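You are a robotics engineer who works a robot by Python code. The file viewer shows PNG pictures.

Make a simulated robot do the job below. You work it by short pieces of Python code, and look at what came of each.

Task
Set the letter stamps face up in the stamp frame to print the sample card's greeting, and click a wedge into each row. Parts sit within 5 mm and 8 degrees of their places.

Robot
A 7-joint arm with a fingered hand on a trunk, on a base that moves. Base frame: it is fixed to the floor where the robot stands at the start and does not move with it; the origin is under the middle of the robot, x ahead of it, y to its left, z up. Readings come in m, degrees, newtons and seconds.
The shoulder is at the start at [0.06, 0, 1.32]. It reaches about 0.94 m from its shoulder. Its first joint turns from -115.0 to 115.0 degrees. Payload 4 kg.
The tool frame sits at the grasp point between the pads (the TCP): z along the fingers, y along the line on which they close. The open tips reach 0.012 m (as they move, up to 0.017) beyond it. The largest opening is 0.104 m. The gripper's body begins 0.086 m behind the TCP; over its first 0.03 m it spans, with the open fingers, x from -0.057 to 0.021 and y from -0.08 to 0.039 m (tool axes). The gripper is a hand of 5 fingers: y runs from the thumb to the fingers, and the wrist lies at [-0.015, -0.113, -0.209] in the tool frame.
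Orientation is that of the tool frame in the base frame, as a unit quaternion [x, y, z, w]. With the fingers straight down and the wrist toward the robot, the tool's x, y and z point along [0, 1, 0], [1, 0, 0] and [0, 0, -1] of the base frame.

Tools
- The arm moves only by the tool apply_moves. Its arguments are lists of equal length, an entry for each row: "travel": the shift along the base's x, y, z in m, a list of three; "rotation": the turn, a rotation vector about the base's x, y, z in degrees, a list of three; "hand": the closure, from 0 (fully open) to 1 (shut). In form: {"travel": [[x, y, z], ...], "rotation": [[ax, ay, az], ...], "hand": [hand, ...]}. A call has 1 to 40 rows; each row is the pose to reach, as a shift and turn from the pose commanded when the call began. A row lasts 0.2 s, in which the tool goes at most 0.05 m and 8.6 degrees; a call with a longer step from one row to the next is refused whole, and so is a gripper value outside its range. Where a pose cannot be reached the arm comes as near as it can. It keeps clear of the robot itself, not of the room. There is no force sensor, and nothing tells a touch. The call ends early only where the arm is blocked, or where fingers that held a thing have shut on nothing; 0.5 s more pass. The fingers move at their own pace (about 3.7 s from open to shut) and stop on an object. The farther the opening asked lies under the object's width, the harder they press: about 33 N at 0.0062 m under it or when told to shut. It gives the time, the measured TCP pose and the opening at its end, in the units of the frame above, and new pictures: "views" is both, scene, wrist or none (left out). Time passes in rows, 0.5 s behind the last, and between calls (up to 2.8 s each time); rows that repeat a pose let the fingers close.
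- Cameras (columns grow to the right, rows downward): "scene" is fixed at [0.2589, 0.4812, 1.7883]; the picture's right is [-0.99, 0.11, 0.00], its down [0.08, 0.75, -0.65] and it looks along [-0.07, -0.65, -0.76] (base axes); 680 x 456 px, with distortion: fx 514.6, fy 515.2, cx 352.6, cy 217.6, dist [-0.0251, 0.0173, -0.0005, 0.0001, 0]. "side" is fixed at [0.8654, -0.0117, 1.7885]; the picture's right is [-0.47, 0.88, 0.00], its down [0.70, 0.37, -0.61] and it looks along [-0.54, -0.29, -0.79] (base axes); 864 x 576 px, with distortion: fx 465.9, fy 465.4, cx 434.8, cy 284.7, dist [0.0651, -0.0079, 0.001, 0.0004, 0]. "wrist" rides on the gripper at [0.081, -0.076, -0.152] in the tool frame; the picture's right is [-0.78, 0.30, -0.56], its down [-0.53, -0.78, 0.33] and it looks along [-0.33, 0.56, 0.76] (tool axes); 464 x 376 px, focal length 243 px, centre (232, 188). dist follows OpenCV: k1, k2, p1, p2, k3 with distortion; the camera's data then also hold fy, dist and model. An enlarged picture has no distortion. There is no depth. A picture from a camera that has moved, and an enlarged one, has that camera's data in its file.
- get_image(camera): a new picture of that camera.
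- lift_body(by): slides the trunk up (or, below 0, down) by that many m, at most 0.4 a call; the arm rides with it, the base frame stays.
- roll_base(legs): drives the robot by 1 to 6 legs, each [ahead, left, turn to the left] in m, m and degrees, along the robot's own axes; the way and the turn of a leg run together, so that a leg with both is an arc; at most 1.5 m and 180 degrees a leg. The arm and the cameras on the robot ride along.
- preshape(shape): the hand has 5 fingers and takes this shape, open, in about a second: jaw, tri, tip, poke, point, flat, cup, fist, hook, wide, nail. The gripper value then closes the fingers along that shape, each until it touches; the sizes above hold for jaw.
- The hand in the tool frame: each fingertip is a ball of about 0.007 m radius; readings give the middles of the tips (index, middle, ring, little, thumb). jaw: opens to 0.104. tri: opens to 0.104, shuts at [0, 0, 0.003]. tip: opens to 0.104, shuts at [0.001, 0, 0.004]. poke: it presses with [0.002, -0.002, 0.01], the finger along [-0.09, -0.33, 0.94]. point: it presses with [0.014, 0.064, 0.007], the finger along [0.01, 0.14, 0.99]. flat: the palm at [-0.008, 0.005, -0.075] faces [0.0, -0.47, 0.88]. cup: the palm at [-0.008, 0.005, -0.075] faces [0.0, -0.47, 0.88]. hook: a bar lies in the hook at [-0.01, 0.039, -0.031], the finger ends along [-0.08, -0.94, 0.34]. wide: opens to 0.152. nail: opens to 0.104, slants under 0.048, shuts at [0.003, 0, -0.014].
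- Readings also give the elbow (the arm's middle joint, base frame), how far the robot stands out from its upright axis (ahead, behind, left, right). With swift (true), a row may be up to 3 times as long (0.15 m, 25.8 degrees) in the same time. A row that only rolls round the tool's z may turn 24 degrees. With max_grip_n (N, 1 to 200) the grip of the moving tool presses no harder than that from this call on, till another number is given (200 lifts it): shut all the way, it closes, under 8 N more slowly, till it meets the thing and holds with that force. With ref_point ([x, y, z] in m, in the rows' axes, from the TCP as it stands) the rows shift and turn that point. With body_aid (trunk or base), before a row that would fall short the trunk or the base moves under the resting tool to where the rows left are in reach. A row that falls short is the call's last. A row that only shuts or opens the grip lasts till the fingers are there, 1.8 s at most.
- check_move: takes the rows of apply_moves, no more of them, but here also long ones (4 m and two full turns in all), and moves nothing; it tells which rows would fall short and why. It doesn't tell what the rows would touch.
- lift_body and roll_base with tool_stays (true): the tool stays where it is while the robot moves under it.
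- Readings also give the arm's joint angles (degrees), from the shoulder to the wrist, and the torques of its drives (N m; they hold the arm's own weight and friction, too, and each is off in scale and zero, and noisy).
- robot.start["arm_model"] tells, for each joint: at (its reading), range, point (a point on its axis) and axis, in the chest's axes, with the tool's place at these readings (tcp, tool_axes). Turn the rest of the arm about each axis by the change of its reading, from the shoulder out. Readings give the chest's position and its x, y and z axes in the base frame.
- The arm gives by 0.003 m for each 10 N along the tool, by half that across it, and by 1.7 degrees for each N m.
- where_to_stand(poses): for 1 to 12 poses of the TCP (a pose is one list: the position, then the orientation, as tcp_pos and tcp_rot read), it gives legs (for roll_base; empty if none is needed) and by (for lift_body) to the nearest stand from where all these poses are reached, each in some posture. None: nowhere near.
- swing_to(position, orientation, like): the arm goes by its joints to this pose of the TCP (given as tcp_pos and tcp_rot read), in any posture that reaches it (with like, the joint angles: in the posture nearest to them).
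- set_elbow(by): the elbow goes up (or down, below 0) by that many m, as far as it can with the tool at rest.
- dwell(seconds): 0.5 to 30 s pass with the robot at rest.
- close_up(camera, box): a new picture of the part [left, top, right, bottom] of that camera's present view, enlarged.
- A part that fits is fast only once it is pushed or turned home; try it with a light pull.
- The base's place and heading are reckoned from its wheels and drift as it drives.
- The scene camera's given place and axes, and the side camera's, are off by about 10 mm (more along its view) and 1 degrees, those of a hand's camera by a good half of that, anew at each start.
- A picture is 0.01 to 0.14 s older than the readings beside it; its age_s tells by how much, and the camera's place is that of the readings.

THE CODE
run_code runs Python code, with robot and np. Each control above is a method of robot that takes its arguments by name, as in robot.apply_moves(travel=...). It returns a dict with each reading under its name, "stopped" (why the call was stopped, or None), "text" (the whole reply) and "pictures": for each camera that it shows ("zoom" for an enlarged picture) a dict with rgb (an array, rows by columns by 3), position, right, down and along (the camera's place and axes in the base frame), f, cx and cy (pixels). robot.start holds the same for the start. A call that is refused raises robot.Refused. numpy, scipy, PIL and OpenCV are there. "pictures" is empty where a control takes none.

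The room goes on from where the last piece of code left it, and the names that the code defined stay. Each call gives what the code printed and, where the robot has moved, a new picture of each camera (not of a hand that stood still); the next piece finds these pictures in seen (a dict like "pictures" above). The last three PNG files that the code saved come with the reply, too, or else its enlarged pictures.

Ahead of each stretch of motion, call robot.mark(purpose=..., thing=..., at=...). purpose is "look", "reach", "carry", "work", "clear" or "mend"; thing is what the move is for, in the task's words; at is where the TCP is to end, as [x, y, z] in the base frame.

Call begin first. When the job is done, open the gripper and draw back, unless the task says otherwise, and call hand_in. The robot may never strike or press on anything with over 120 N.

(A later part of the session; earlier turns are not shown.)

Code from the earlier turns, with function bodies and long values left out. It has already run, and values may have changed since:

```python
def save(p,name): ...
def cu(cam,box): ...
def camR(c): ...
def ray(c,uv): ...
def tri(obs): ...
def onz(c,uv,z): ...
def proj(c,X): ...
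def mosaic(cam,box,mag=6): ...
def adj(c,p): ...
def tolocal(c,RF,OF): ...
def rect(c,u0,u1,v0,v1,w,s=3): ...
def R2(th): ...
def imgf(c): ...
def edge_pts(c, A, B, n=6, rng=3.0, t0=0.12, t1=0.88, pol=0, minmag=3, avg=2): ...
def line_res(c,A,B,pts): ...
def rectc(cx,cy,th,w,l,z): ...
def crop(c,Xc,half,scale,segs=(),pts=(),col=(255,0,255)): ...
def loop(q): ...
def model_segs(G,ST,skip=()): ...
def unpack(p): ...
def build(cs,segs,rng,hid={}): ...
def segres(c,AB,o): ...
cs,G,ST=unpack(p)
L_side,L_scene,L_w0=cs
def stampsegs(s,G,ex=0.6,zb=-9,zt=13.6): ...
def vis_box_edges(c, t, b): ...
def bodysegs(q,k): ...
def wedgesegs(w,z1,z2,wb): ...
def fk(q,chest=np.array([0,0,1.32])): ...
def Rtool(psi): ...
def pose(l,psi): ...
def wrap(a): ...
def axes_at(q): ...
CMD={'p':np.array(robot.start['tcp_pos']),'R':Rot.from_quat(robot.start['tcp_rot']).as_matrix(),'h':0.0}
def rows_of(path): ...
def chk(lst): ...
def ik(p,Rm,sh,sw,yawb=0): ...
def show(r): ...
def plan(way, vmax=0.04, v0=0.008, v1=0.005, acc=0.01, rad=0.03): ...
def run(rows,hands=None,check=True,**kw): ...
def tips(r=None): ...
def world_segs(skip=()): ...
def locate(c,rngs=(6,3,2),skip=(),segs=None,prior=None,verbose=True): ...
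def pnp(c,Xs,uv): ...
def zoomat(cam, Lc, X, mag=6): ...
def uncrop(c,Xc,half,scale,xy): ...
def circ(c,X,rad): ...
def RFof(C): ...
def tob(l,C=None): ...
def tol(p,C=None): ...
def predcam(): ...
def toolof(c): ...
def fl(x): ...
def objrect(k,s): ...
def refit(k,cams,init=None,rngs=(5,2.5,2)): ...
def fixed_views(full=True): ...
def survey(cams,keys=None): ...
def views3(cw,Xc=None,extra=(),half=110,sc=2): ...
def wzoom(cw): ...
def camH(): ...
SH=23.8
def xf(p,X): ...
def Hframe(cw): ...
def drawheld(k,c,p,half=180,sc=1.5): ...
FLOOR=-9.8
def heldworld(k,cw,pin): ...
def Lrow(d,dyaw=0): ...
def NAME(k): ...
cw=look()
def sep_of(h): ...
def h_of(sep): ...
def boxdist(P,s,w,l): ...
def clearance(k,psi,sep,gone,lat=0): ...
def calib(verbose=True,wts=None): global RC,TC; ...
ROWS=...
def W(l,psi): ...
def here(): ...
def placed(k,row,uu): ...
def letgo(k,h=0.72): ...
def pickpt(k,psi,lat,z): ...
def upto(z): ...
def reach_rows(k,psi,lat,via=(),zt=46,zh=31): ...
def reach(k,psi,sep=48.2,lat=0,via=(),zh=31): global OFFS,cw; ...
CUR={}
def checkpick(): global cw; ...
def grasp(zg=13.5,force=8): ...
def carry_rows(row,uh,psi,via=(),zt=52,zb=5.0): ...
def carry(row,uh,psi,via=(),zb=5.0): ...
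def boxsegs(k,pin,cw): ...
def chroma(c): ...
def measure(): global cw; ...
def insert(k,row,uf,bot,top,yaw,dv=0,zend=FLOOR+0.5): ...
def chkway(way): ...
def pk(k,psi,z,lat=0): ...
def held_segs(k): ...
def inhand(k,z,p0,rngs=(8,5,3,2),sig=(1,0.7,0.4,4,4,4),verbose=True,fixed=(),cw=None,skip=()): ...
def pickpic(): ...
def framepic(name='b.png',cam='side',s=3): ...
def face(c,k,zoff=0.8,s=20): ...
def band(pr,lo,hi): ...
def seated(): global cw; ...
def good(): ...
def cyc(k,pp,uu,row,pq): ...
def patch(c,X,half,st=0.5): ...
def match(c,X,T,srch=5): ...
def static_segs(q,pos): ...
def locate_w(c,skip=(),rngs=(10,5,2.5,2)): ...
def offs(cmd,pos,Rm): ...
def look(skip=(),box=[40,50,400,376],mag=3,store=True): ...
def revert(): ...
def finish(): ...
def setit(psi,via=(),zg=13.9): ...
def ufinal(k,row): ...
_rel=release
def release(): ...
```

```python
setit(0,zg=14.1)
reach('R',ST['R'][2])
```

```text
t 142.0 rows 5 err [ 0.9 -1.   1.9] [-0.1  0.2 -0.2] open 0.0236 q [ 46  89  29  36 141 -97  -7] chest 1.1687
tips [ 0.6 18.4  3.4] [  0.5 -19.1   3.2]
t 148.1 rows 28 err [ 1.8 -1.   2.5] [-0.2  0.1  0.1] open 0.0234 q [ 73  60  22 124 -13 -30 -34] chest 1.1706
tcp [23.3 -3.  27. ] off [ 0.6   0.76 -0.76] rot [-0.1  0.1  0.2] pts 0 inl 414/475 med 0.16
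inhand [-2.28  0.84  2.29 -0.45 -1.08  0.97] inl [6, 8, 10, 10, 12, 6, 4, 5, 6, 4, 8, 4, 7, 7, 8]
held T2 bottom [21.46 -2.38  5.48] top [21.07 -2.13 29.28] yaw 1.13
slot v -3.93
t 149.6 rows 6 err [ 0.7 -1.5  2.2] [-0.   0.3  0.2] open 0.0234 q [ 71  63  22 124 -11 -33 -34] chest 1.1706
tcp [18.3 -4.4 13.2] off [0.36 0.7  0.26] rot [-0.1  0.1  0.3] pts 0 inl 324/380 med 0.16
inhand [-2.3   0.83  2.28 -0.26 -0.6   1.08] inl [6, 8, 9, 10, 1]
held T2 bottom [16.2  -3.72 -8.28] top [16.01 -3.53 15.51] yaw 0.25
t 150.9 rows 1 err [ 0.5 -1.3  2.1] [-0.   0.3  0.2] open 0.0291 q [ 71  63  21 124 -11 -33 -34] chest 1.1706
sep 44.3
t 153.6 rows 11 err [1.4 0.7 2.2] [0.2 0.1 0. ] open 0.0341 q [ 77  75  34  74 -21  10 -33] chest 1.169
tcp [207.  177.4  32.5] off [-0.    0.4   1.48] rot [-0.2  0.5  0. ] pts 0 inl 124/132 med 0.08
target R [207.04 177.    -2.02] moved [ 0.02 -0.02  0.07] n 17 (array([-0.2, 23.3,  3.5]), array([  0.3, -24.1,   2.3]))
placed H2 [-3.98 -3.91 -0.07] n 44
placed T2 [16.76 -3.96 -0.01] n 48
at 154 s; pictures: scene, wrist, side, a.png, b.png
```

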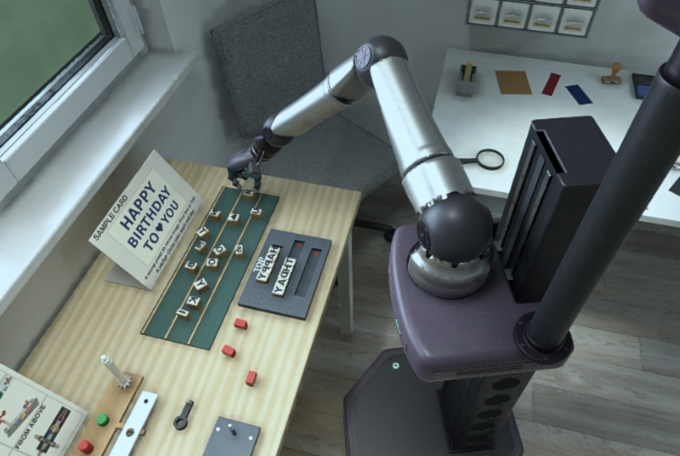

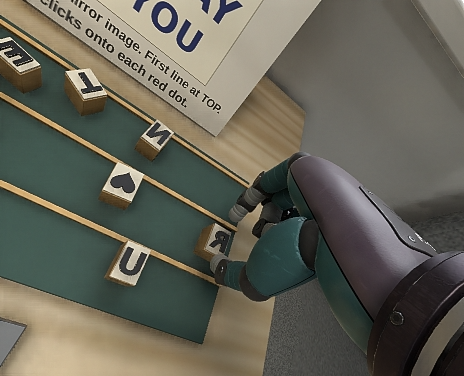

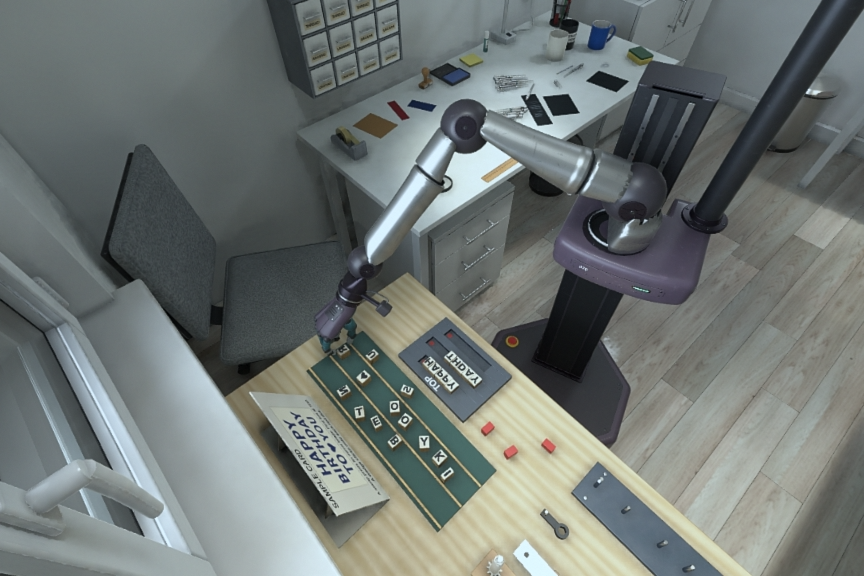

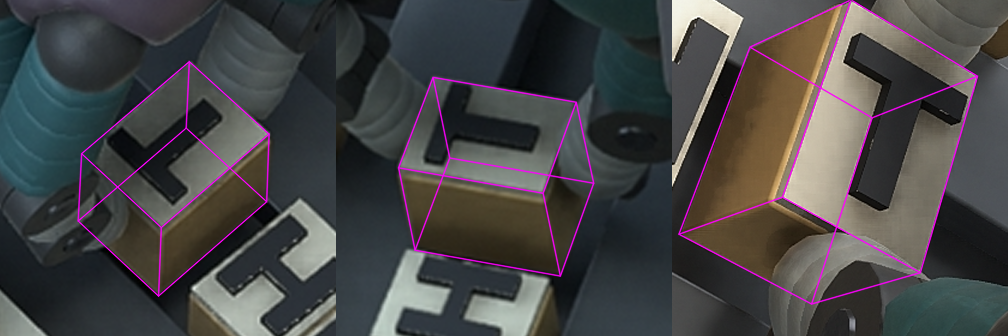

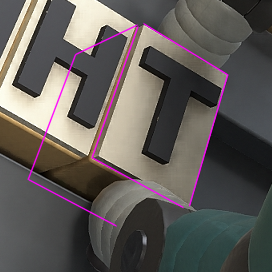

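```python
_uf=ufinal
def tight(k,row):
    i=ROWS[row].index(k);return G['l'+row]+0.5+sum(ST[j][3]+0.8 for j in ROWS[row][:i])+(ST[k][3]+0.8)/2
def ufinal(k,row): return min(_uf(k,row),tight(k,row)+0.3+0.08*ROWS[row].index(k))
print([(k,round(tight(k,'2'),1)) for k in ROWS['2'][:-1]])
setit(0,zg=14.1)
reach('I',ST['I'][2])
```

```text
[('Y1', np.float64(-66.0)), ('A2', np.float64(-44.5)), ('D', np.float64(-23.7)), ('H2', np.float64(-4.2)), ('T2', np.float64(15.1)), ('R', np.float64(34.7)), ('I', np.float64(50.4)), ('B', np.float64(65.3))]
t 156.4 rows 5 err [ 2.  -1.6  0.5] [ 0.2  0.1 -0.1] open 0.0244 q [ 77  77  33  72 -21   9 -34] chest 1.169
tips [ 1.4 17.4  3.6] [  0.  -18.5   2.2]
t 159.2 rows 11 err [ 2.2 -0.7  0.5] [ 0.3 -0.2 -0.1] open 0.0244 q [ 77  61  24 122 -16 -27 -34] chest 1.1694
tcp [41.7 -2.5 27.5] off [ 0.73  1.2  -0.22] rot [ 0.1  0.6 -0.1] pts 0 inl 417/492 med 0.19
inhand [-0.21  0.33  2.58 -0.62 -0.09  0.67] inl [6, 1, 10, 10, 12, 6, 6, 1, 3, 0, 7, 4, 2, 5, 8]
held R bottom [41.31 -2.44  6.3 ] top [41.55 -2.2  30.1 ] yaw 0.56
slot v -3.93
t 160.8 rows 6 err [0.7 0.2 1.7] [0.  0.  0.1] open 0.0244 q [ 75  63  22 122 -15 -30 -35] chest 1.1692
tcp [35.5 -4.5 12.5] off [0.27 0.48 0.26] rot [0.1 0.4 0.1] pts 0 inl 319/384 med 0.18
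inhand [-0.23  0.32  2.55 -0.11  0.84  0.81] inl [6, 6, 10, 10, 2]
held R bottom [34.83 -4.2  -8.73] top [35.33 -4.15 15.06] yaw 0.39
t 161.6 rows 1 err [0.7 0.4 1.7] [0.  0.  0.1] open 0.0281 q [ 75  63  22 122 -15 -30 -35] chest 1.1692
sep 41.7
t 164.5 rows 12 err [2.  0.6 1.7] [0.  0.2 0. ] open 0.035 q [ 21  62  12  96  43 -20 -40] chest 1.1694
tcp [-174.   187.9   31.2] off [-0.27  1.37  0.23] rot [-0.   0.2  0. ] pts 3 inl 53/53 med 0.20
Traceback (most recent call last):
  File "code48", line 8, in <module>
    reach('I',ST['I'][2])
    ~~~~~^^^^^^^^^^^^^^^^
  File "code24", line 32, in reach
    run(rows,hs);CUR.update(k=k,psi=psi,lat=lat);checkpick()
                                                 ~~~~~~~~~^^
  File "code24", line 36, in checkpick
    k=CUR['k'];cw=look(skip=[k]+CUR.get('new',[]));s0=(ST[k] if k in ST else WD[k])
                  ~~~~^^^^^^^^^^^^^^^^^^^^^^^^^^^^
  File "code41", line 72, in look
    if not c['ok'] or abs(o).max()>4.5: CUR['bad']=c;raise RuntimeError('poor location')
                                                     ^^^^^^^^^^^^^^^^^^^^^^^^^^^^^^^^^^^
RuntimeError: poor location
at 165 s; pictures: scene, wrist, side, a.png, b.png
```

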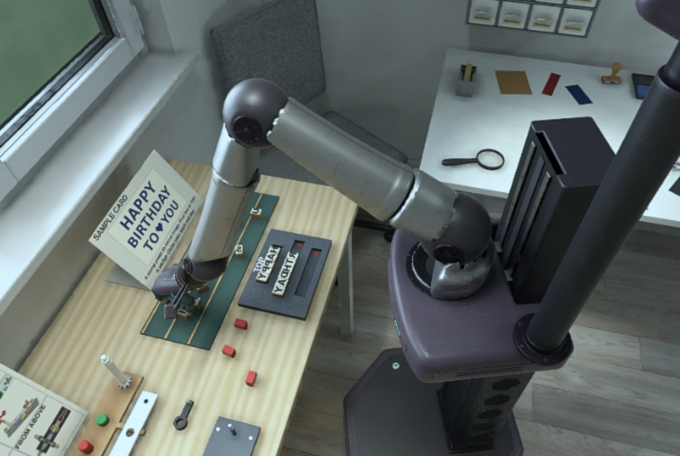

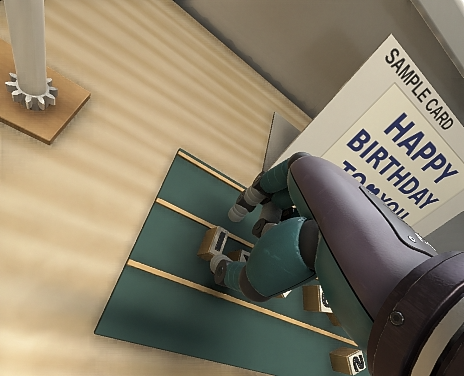

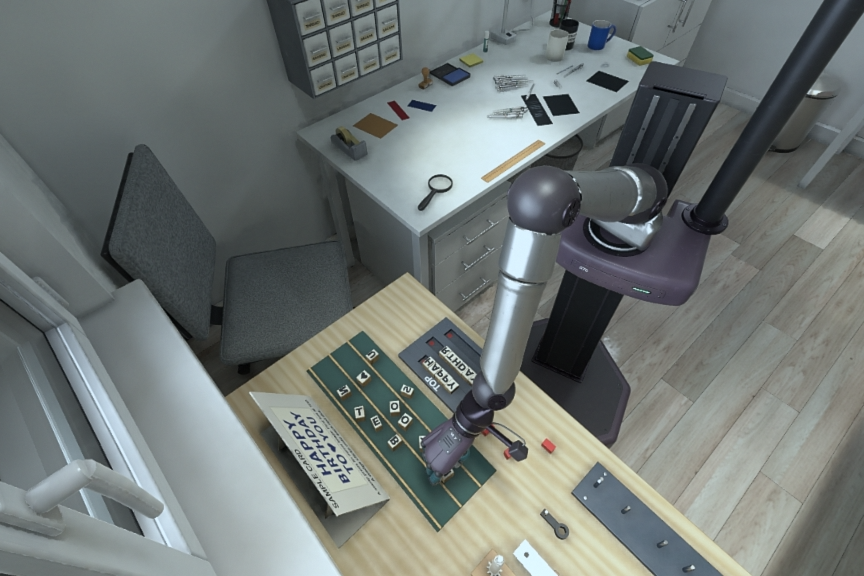

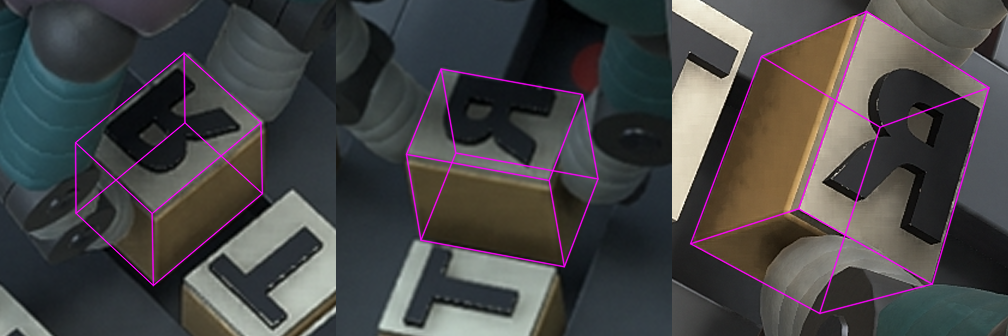

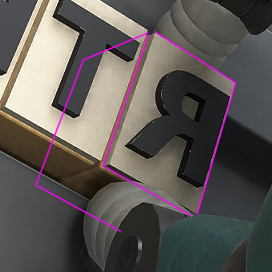

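```python
_lw=locate_w
def locate_w(c,skip=(),rngs=(10,5,2.5,2)):
    c=_lw(c,skip,rngs);a,b=map(int,c['q'].split()[3].split('/'));c['ok']=c['ok'] or (a>40 and a>0.85*b);return c
checkpick();assert CUR['ok']
grasp(14.1);carry('2',ufinal('I','2')+5.5,0,zb=5.5)
```

```text
tcp [-174.1  187.9   31.2] off [-0.27  1.36  0.23] rot [-0.   0.2  0. ] pts 3 inl 53/53 med 0.20
target I [-173.83  186.52   -5.46] moved [-0.05 -0.01 -0.25] n 21 (array([-0.2, 22.4,  3.8]), array([ -0.4, -23.7,   2.1]))
placed T2 [15.45 -4.03 -0.21] n 48
placed R [35.39 -4.56 -0.27] n 44
t 167.4 rows 5 err [1.1 0.8 1.8] [0.  0.2 0. ] open 0.0251 q [ 22  64  13  95  41 -22 -39] chest 1.1693
tips [ 0.3 17.2  2.9] [ -0.4 -19.3   1.2]
t 170.6 rows 13 err [0.7 1.5 1.2] [ 0.   0.2 -0.4] open 0.024 q [ 80  61  25 121 -15 -25 -37] chest 1.1693
tcp [56.3 -4.4 27.5] off [-0.5  -0.71 -0.28] rot [-0.1  0.3 -0.3] pts 0 inl 441/514 med 0.18
inhand [ 0.81 -0.92  1.71  1.33 -0.63  0.84] inl [0, 10, 7, 10, 12, 6, 5, 0, 7, 0, 4, 0, 8, 6, 4]
held I bottom [57.19 -4.88  5.38] top [57.07 -5.36 29.17] yaw 0.55
slot v -3.93
at 171 s; pictures: scene, wrist, side, a.png
```

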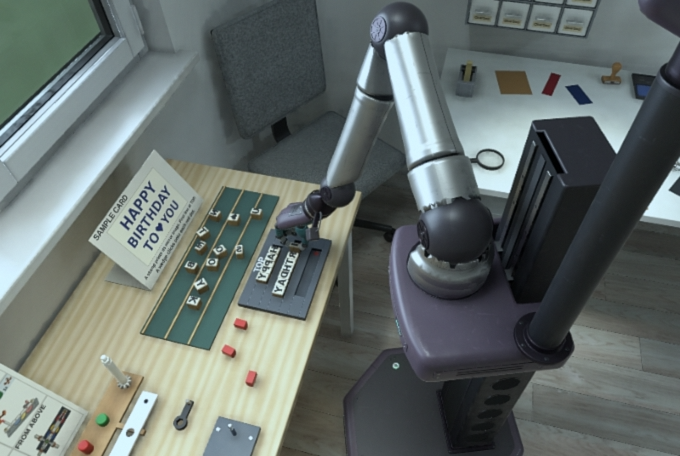

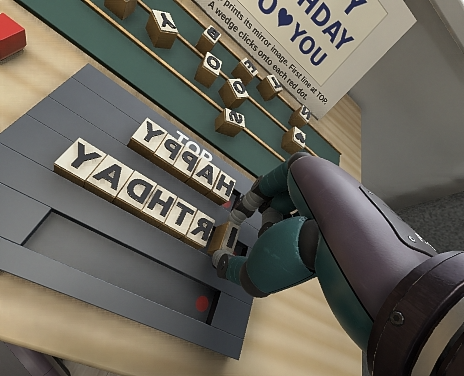

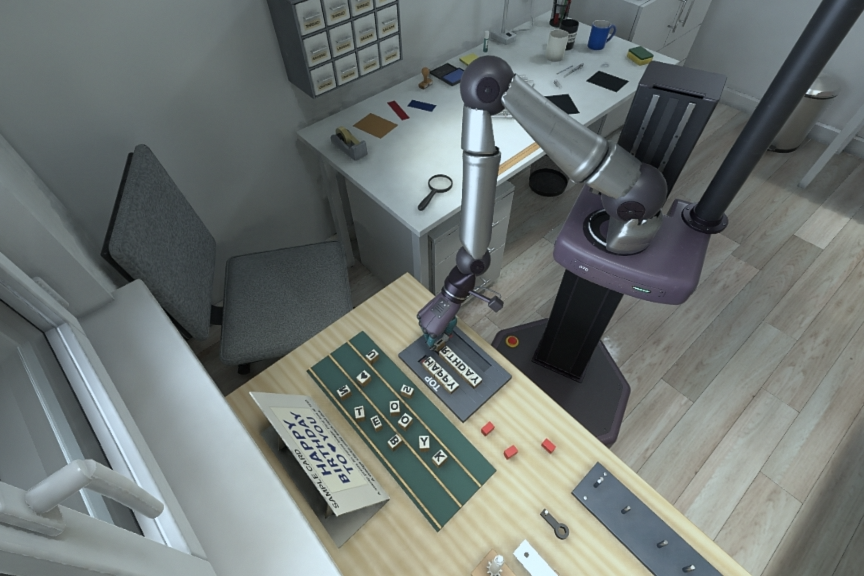

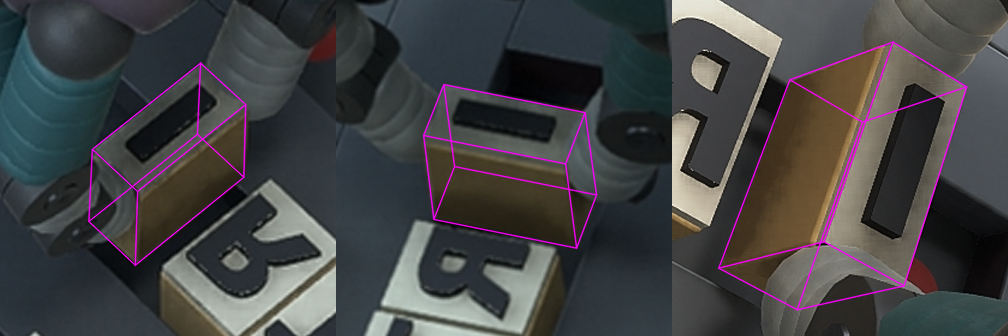

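```python
def seated():
    global cw
    k=CUR['k'];cw=look(skip=ROWS[CUR['row']]);z=wzoom(cw)
    pin,c=inhand(k,z,CUR['pin2'],sig=(.7,.5,.15,2,2,2),skip=(4,5));CUR['seat']=heldworld(k,cw,pin);save(drawheld(k,c,pin,170,0.8),'b.png')
    d=pin-CUR['pin2'];ok=abs(d[:3]).max()<1.2 and sum(CUR['inl'])>=20 and CUR['seat'][0][2]<FLOOR+2.6
    if not ok: raise RuntimeError('check seat')
finish()
reach('B',ST['B'][2],47.5,-1.5)
```

```text
t 172.0 rows 6 err [-0.3  0.7  0.8] [-0.   0.3  0.2] open 0.0235 q [ 79  64  24 120 -15 -27 -38] chest 1.1693
tcp [51.5 -3.5 12.7] off [ 1.   -0.32 -0.35] rot [-0.1  0.3  0.3] pts 0 inl 319/390 med 0.18
inhand [ 0.9  -0.44  1.74  2.51  0.01  1.31] inl [0, 10, 4, 10, 3]
held I bottom [52.31 -2.97 -9.33] top [52.44 -3.94 14.45] yaw 1.01
t 173.3 rows 1 err [1.  0.7 1.8] [-0.   0.3  0.2] open 0.0299 q [ 79  64  24 120 -15 -27 -38] chest 1.1693
sep 44.3
t 176.1 rows 11 err [ 0.7 -0.   0.8] [0.1 0.3 0.1] open 0.0292 q [ 37  64  12  88  15  -8 -30] chest 1.1686
tcp [-51.3 224.1  31.7] off [ 0.03 -0.19  0.69] rot [-0.3  0.3  0.2] pts 10 inl 149/159 med 0.15
target B [-49.88 224.3   -0.9 ] moved [-0.03 -0.02  0.08] n 22 (array([ 0.3, 22.8,  4.1]), array([ -0.6, -23.5,   2.9]))
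placed R [35.43 -4.56 -0.15] n 25
placed I [52.47 -3.5  -0.62] n 24
at 176 s; pictures: scene, wrist, side, b.png
```

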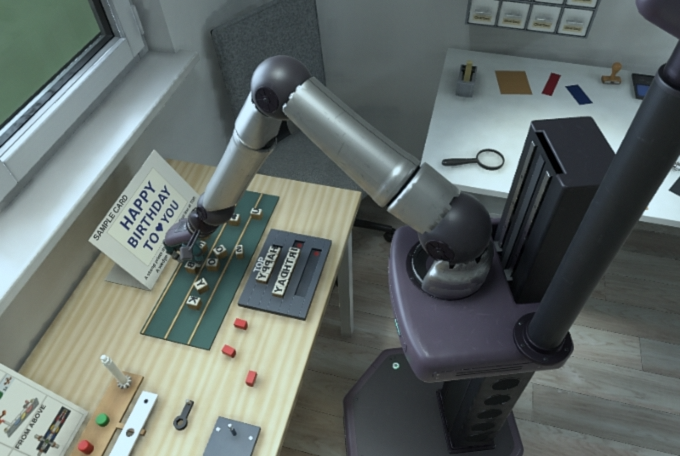

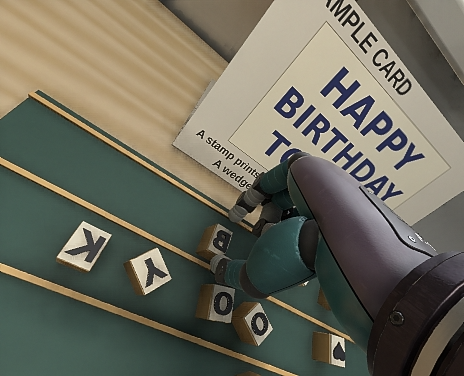

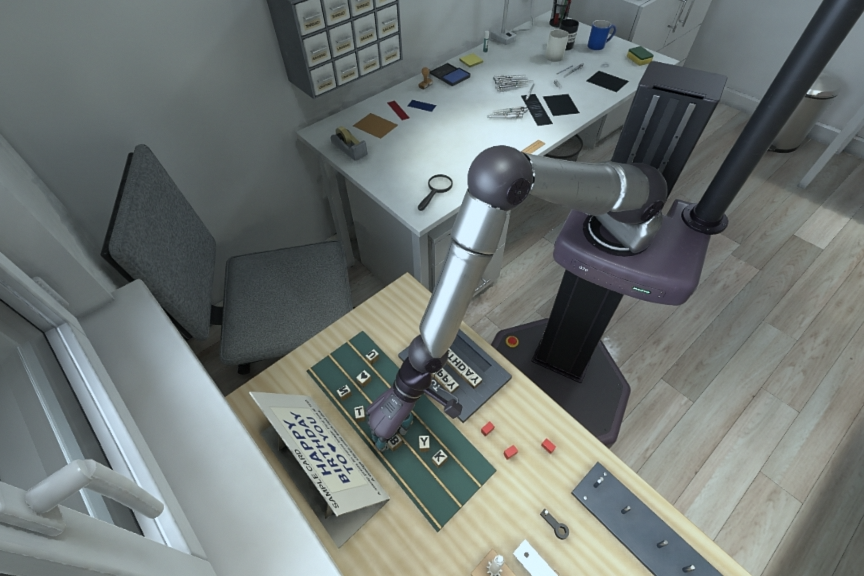

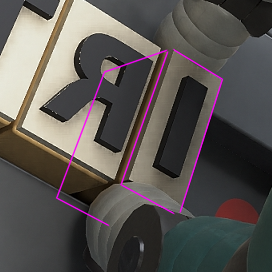

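```python
setit(0,zg=14.1)
reach('U',ST['U'][2])
framepic('b.png',s=2.5)
print(chkway(cyc('U',1.4,-50,'3',0)[1:]+cyc('O1',10.6,-30,'3',0)+cyc('Y2',-129,-8,'3',0)))
```

```text
t 178.5 rows 5 err [0.2 0.9 1.3] [-0.   0.3  0.1] open 0.023 q [ 37  67  12  86  14  -9 -30] chest 1.1686
tips [-0.2 17.4  4.3] [ -0.2 -18.4   3. ]
t 181.4 rows 12 err [0.8 1.1 3.7] [0.3 0.2 0.1] open 0.023 q [ 84  62  27 120 -17 -22 -39] chest 1.1704
tcp [69.6 -4.3 28.7] off [-0.63 -0.6   0.93] rot [-0.1  0.6  0.1] pts 0 inl 458/521 med 0.18
inhand [ 2.26  1.16  2.29 -0.73  0.36  0.15] inl [3, 0, 10, 10, 12, 6, 7, 0, 5, 0, 2, 2, 2, 5, 1]
held B bottom [71.51 -3.54  7.14] top [71.92 -3.16 30.94] yaw 0.25
slot v -3.93
t 183.0 rows 6 err [0.3 0.1 1.9] [-0.1  0.3 -0.2] open 0.023 q [ 82  65  25 119 -16 -25 -39] chest 1.1704
tcp [64.8 -4.3 12.3] off [0.22 0.22 0.24] rot [-0.1  0.2 -0.2] pts 0 inl 304/366 med 0.19
inhand [2.28 1.14 2.29 0.03 0.84 0.36] inl [3, 1, 10, 10, 2]
held B bottom [66.63 -3.28 -9.2 ] top [67.07 -3.22 14.6 ] yaw -0.08
t 184.4 rows 1 err [0.6 0.1 1.7] [-0.1  0.3 -0.2] open 0.0303 q [ 82  65  25 119 -16 -25 -39] chest 1.1704
sep 43.599999999999994
t 186.7 rows 9 err [ 0.9 -0.5  1.3] [ 0.2  0.1 -0.2] open 0.0333 q [ 78  69  31  89 -17   0 -36] chest 1.1704
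tcp [148.7 133.   31.7] off [0.31 0.22 0.69] rot [-0.2  0.3 -0.4] pts 0 inl 180/192 med 0.11
target U [148.41 132.77   1.42] moved [ 0.01 -0.06  0.06] n 23 (array([-0.4, 23.5,  4.3]), array([ -0.2, -24. ,   3.2]))
placed I [51.5  -3.59 -0.53] n 48
placed B [66.73 -3.64 -0.51] n 46
(21, 'every row is in reach')
at 187 s; pictures: scene, wrist, side, a.png, b.png
```

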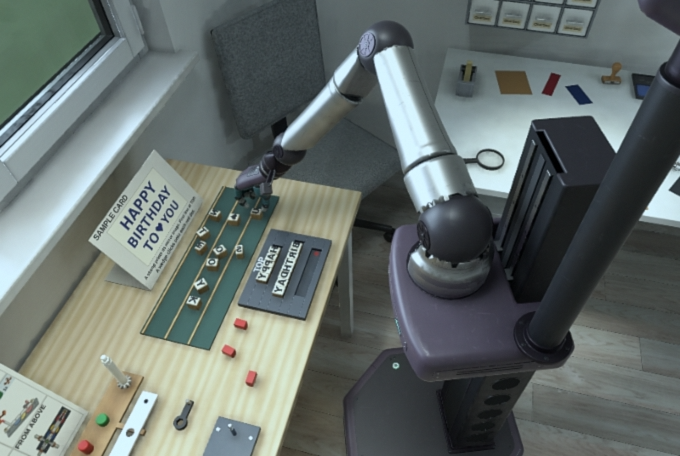

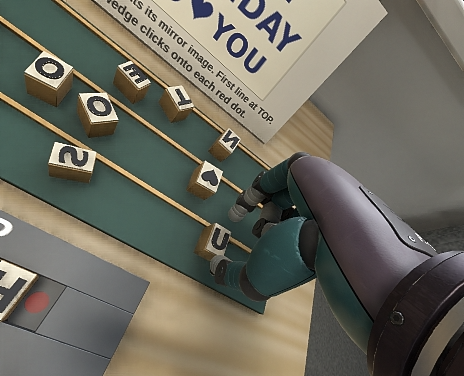

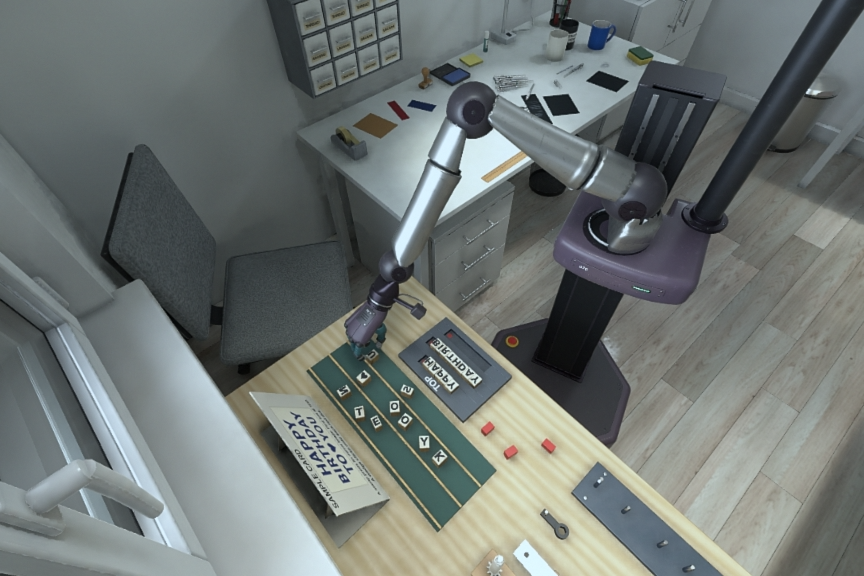

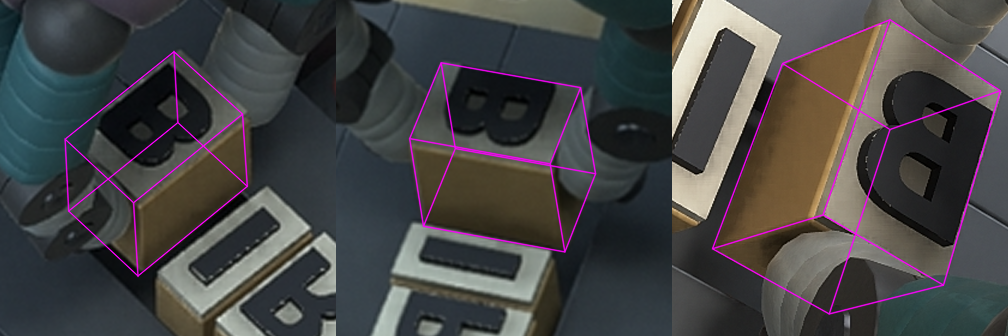

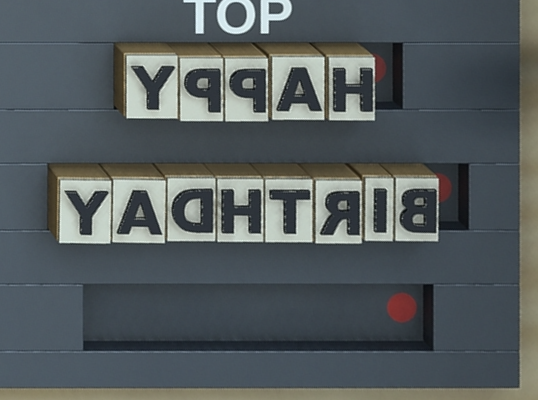

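```python
setit(0,zg=14.1)
reach('O1',ST['O1'][2])
```

```text
t 189.4 rows 5 err [1.2 0.8 1. ] [0.3 0.2 0.1] open 0.0238 q [ 78  72  31  88 -18   0 -37] chest 1.1704
tips [ 0.2 17.5  3.9] [  0.4 -17.6   2.6]
t 192.3 rows 12 err [0.4 1.1 1.9] [-0.1  0.1  0.1] open 0.0238 q [ 68  64  23 136  -5 -46 -38] chest 1.1701
tcp [-47.3 -52.8  27.3] off [ 0.06 -0.11 -0.47] rot [-0.1  0.2  0.1] pts 1 inl 310/365 med 0.14
inhand [ 0.68  0.53  2.41 -0.36  0.1   0.01] inl [5, 4, 10, 10, 12, 6, 7, 0, 0, 0, 0, 4, 6, 5, 0]
held U bottom [-46.79 -52.5    5.88] top [-46.65 -52.3   29.68] yaw 0.09
slot v -52.92
t 193.8 rows 6 err [ 1.2 -0.2  0.9] [-0.1  0.1  0.1] open 0.0238 q [ 66  67  22 134  -5 -48 -38] chest 1.1701
tcp [-53.5 -52.7  12. ] off [ 0.15  0.65 -0.83] rot [-0.1  0.2  0.1] pts 0 inl 179/237 med 0.16
inhand [ 0.71  0.53  2.4  -0.    0.19  0.05] inl [5, 8, 10, 10, 7]
held U bottom [-52.98 -52.18  -9.42] top [-52.8  -52.12  14.38] yaw 0.09
t 194.5 rows 1 err [1.4 0.3 1. ] [-0.1  0.1  0.1] open 0.0281 q [ 66  67  22 134  -5 -48 -38] chest 1.1701
sep 40.400000000000006
Traceback (most recent call last):
  File "code44", line 12, in setit
    grasp(zg);carry(row,ufinal(k,row)+5.5,psi,via,zb=5.5);good();finish()
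                                                                 ~~~~~~^^
  File "code44", line 5, in finish
    insert(k,row,ufinal(k,row),b+e,t+e,y,zend=zend);seated();release()
                                                             ~~~~~~~^^
  File "code45", line 8, in release
    k=CUR['k'];row=CUR['row'];_rel();i=ROWS[row].index(k);CUR['new']=ROWS[row][max(0,i-1):i+1]
                              ~~~~^^
  File "code44", line 9, in release
    if a[1]-b[1]<41: raise RuntimeError('not open')
                     ^^^^^^^^^^^^^^^^^^^^^^^^^^^^^^
RuntimeError: not open
at 195 s; pictures: scene, wrist, side, a.png, b.png
```

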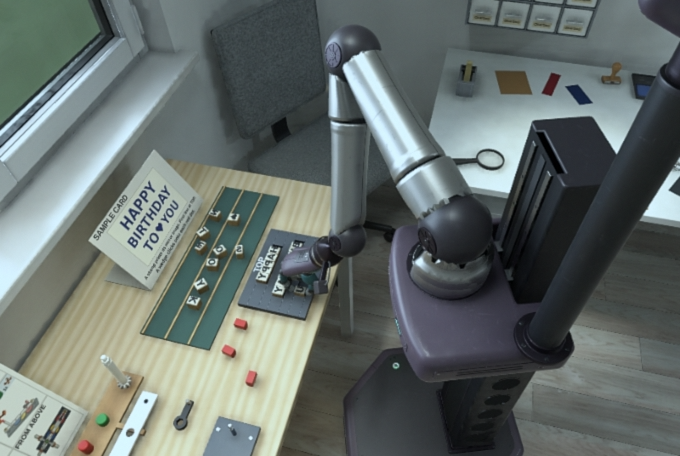

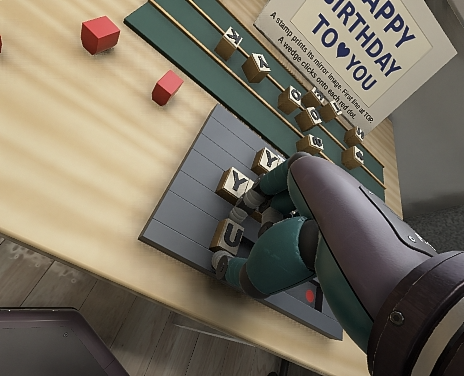

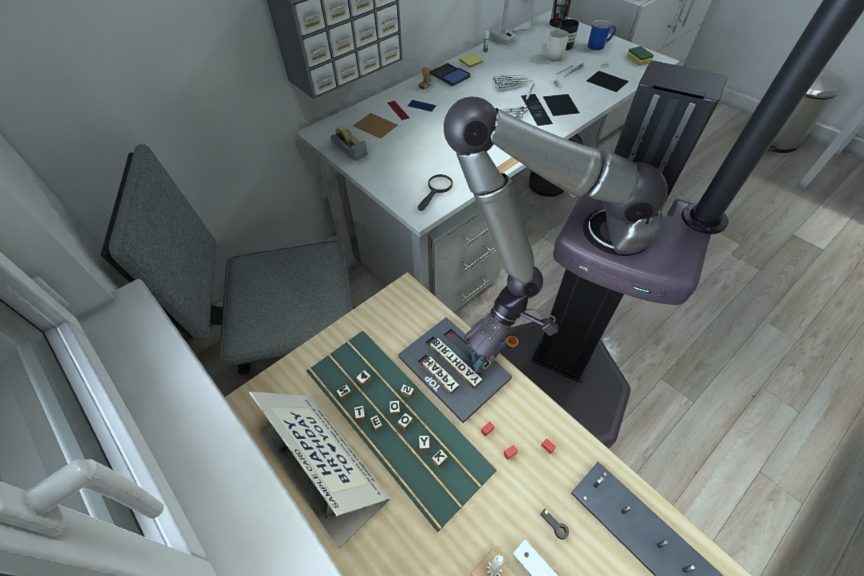

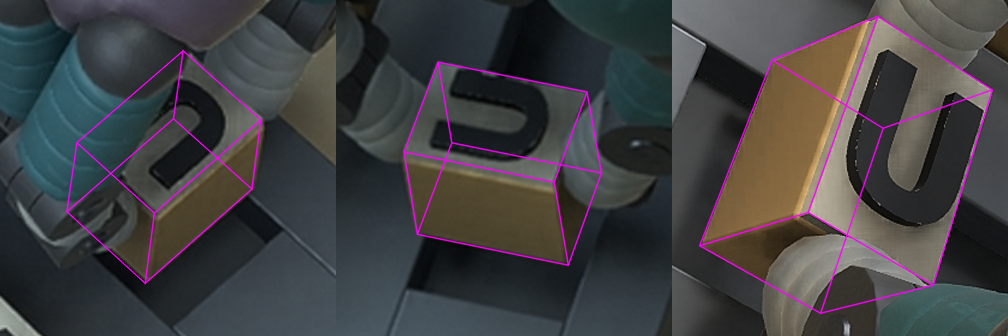

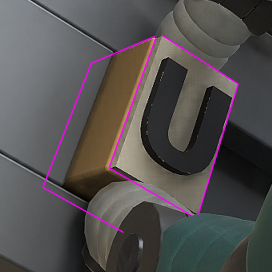

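```python
def sepnow():
    f=np.array(robot.check_move(travel=[[0,0,0]],rotation=[[0,0,0]],hand=[CMD['h']])['fingertips at the last pose, as now bent (base frame)']);return 1000*np.linalg.norm(f[0]-f[4])
print(sepnow())
z=wzoom(cw);Xc=Hframe(cw)[0]-[0,0,5]
save(np.hstack([crop(zoomat('scene',L_scene,Xc),Xc,90,2),crop(z,Xc,180,1)]),'a.png')
```

```text
41.44876355212539
at 195 s; pictures: scene, wrist, side, a.png
```

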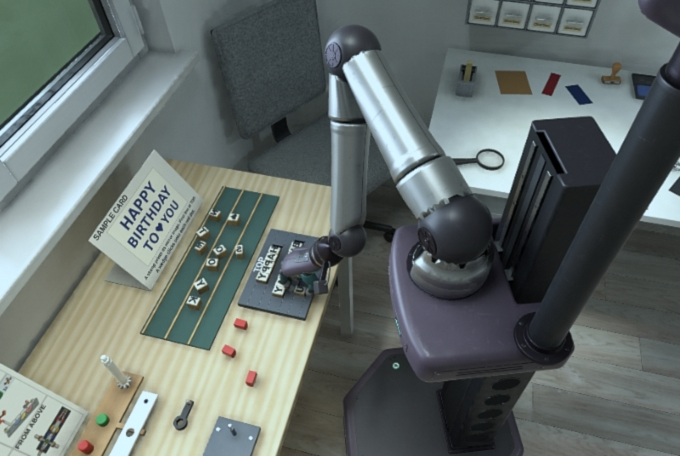

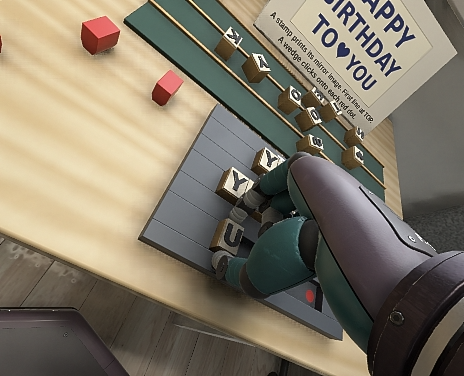

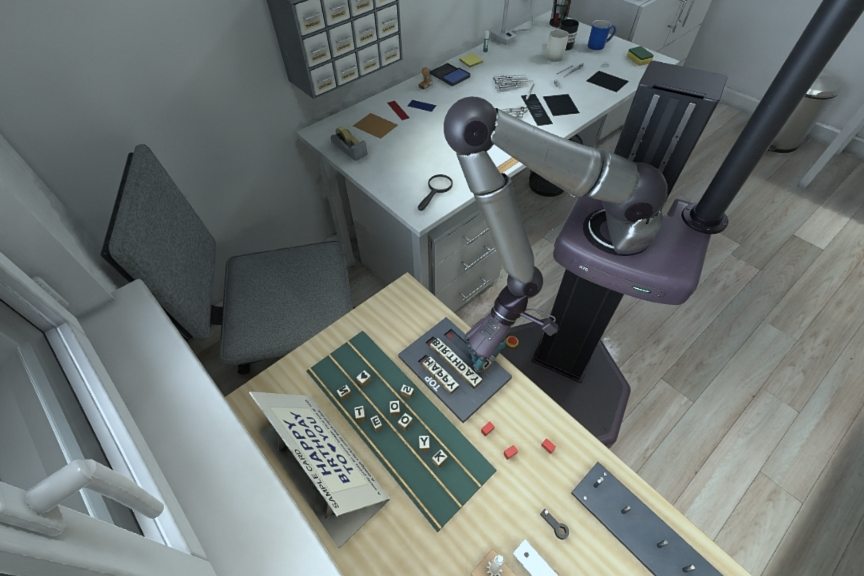

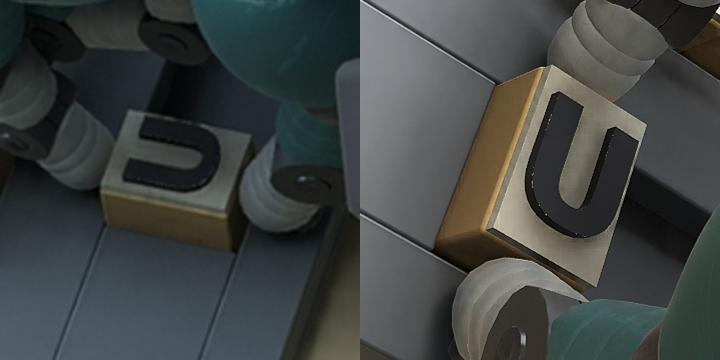

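```python
def release():
    k=CUR['k'];row=CUR['row'];i=ROWS[row].index(k)
    placed(k,row,CUR['seat'][1][0]);CUR['new']=ROWS[row][max(0,i-1):i+1];letgo(k,0.72);calib(False);a,b=tips();print('sep %.1f'%(a[1]-b[1]))
    if a[1]-b[1]<39.5: raise RuntimeError('not open')
reach('O1',ST['O1'][2])
setit(0,zg=14.1)
reach('Y2',ST['Y2'][2])
```

```text
t 197.3 rows 11 err [1.2 0.8 0.9] [-0.1  0.2  0.1] open 0.0356 q [ 53  65  25  95   0  -8 -39] chest 1.1703
tcp [-30.7 178.9  30.8] off [-0.54  0.36 -0.19] rot [-0.2  0.1  0.1] pts 10 inl 163/169 med 0.09
target O1 [-30.22 178.47  10.47] moved [-0.03 -0.02 -0.11] n 22 (array([ 0.2, 23.9,  3.7]), array([ -0.7, -23.4,   2.5]))
placed U [-53.3  -52.74  -0.06] n 48
t 200.0 rows 5 err [ 1.4 -0.   1.6] [-0.1  0.2  0.1] open 0.025 q [ 53  68  25  93  -1  -9 -40] chest 1.1703
tips [ 1.6 17.4  3.4] [  0.6 -18.9   2.1]
t 202.9 rows 11 err [0.8 0.2 0.9] [-0.1  0.2  0.2] open 0.025 q [ 72  63  24 134  -7 -42 -40] chest 1.1703
tcp [-27.8 -52.2  26.9] off [-0.08  0.49 -0.83] rot [-0.2  0.2  0.2] pts 0 inl 360/400 med 0.15
inhand [-0.7  -0.39  1.5   0.69  0.3   0.75] inl [5, 8, 8, 10, 12, 6, 6, 4, 0, 3, 5, 0, 7, 2, 3]
held O1 bottom [-28.72 -52.45   4.62] top [-28.52 -52.62  28.42] yaw 0.99
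slot v -52.92
t 204.5 rows 6 err [1.8 0.3 1.8] [-0.1  0.2 -0.1] open 0.025 q [ 71  67  23 133  -7 -46 -40] chest 1.1703
tcp [-32.4 -52.4  13. ] off [ 0.07  0.69 -0.72] rot [ 0.1  0.3 -0.1] pts 0 inl 244/298 med 0.17
inhand [-0.69 -0.44  1.48  0.73  0.58  0.86] inl [5, 10, 8, 10, 1]
held O1 bottom [-33.44 -52.54  -9.36] top [-33.09 -52.84  14.43] yaw -0.25
t 205.8 rows 1 err [2.  0.4 1.8] [-0.1  0.2 -0.1] open 0.0302 q [ 71  67  23 133  -6 -46 -40] chest 1.1703
sep 43.9
t 210.5 rows 21 err [ 1.3  0.1 -0. ] [ 0.1  0.2 -0. ] open 0.0353 q [ 31  85  45  53 112 -94 -18] chest 1.1699
tcp [-93.6 178.7  31.3] off [ 0.3  -0.31  0.34] rot [ 0.4 -0.1 -0. ] pts 0 inl 327/402 med 0.22
target Y2 [ -93.93  178.99 -128.94] moved [0.01 0.01 0.01] n 16 (array([ 0.8, 23.2,  4.1]), array([ -0.1, -25.7,   2.6]))
placed U [-53.26 -52.77  -0.19] n 47
placed O1 [-33.28 -52.44  -0.11] n 33
at 211 s; pictures: scene, wrist, side, a.png, b.png
```

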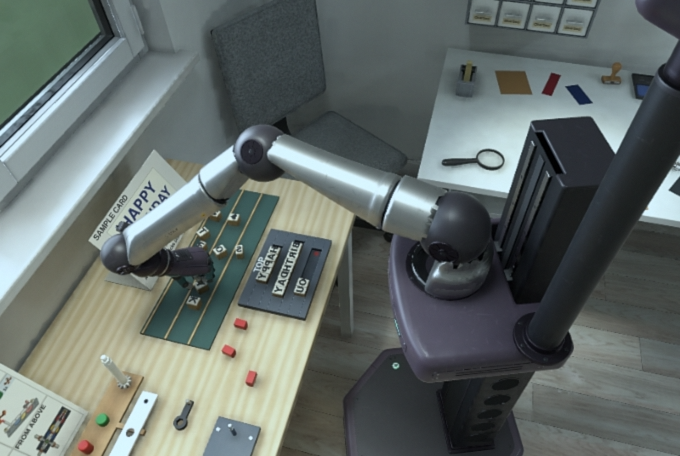

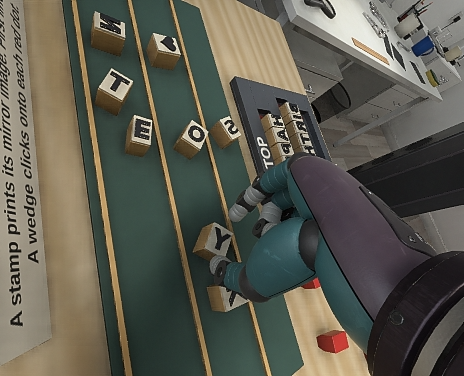

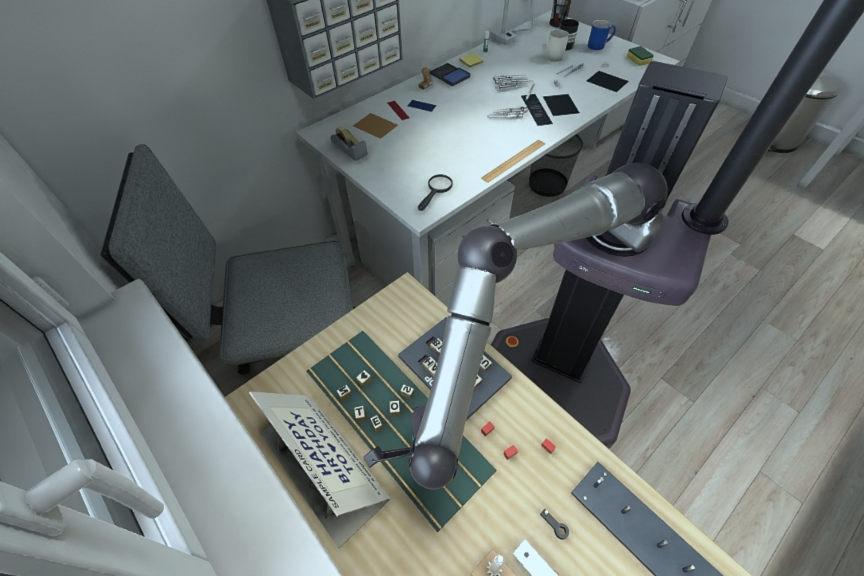

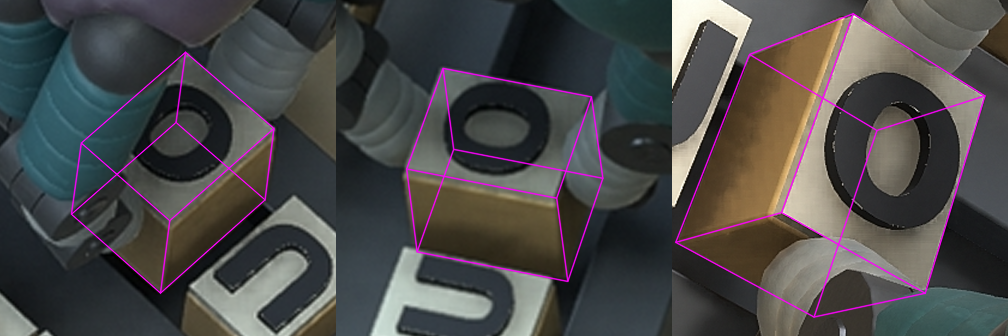

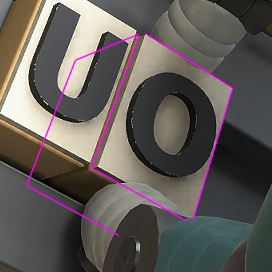

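```python
setit(0,zg=14.0)
reach('V',ST['V'][2]-180)
print(chkway(cyc('V',5.3,14,'3',-180)[1:]+cyc('O2',-126.7,36,'3',-180)+cyc('T1',-120,56,'3',0)))
```

```text
t 213.3 rows 5 err [1.6 2.1 2.6] [ 0.1  0.1 -0. ] open 0.0226 q [ 30  88  44  51 112 -93 -18] chest 1.1699
tips [-0.4 16.9  3.9] [ -0.1 -19.1   3.2]
t 218.1 rows 21 err [-0.3  1.   2. ] [-0.2  0.3 -0.3] open 0.0226 q [ 77  62  24 133 -10 -39 -41] chest 1.169
tcp [ -6.4 -52.9  27.4] off [-0.14 -0.15 -0.2 ] rot [-0.2  0.2 -0.3] pts 0 inl 419/465 med 0.17
inhand [-0.15 -0.89  1.62  0.01  0.02  0.85] inl [5, 7, 9, 10, 12, 6, 5, 4, 0, 3, 6, 3, 8, 6, 6]
held Y2 bottom [ -6.61 -53.86   5.27] top [ -6.53 -53.75  29.07] yaw 0.55
slot v -52.92
t 219.6 rows 6 err [0.3 0.  1.4] [-0.1  0.1  0.2] open 0.022 q [ 76  66  23 132 -10 -41 -42] chest 1.169
tcp [-11.3 -51.9  13.3] off [0.28 0.13 0.14] rot [-0.2  0.1  0.2] pts 0 inl 294/328 med 0.19
inhand [-0.3  -0.79  1.59  0.18  0.94 -1.03] inl [5, 10, 8, 10, 1]
held Y2 bottom [-12.06 -52.7   -8.94] top [-11.61 -52.69  14.86] yaw -1.36
t 220.9 rows 1 err [0.2 0.4 1.2] [-0.1  0.1  0.2] open 0.0302 q [ 76  66  23 132 -10 -41 -42] chest 1.169
sep 43.7
t 223.8 rows 12 err [ 0.2 -1.   1.4] [ 0.   0.2 -0.3] open 0.0328 q [ 70  70  30  83 -10   4 -41] chest 1.1692
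tcp [116.1 182.6  31.5] off [ 0.04 -0.53  0.53] rot [-0.2  0.2 -0.3] pts 1 inl 144/151 med 0.11
target V [116.03 183.17 185.23] moved [-0.08  0.01 -0.07] n 21 (array([-0.1, 23.4,  3.7]), array([ -0.1, -24.4,   3.1]))
placed O1 [-33.36 -52.49  -0.2 ] n 48
placed Y2 [-11.93 -52.75  -1.4 ] n 48
(21, 'every row is in reach')
at 224 s; pictures: scene, wrist, side, a.png, b.png
```

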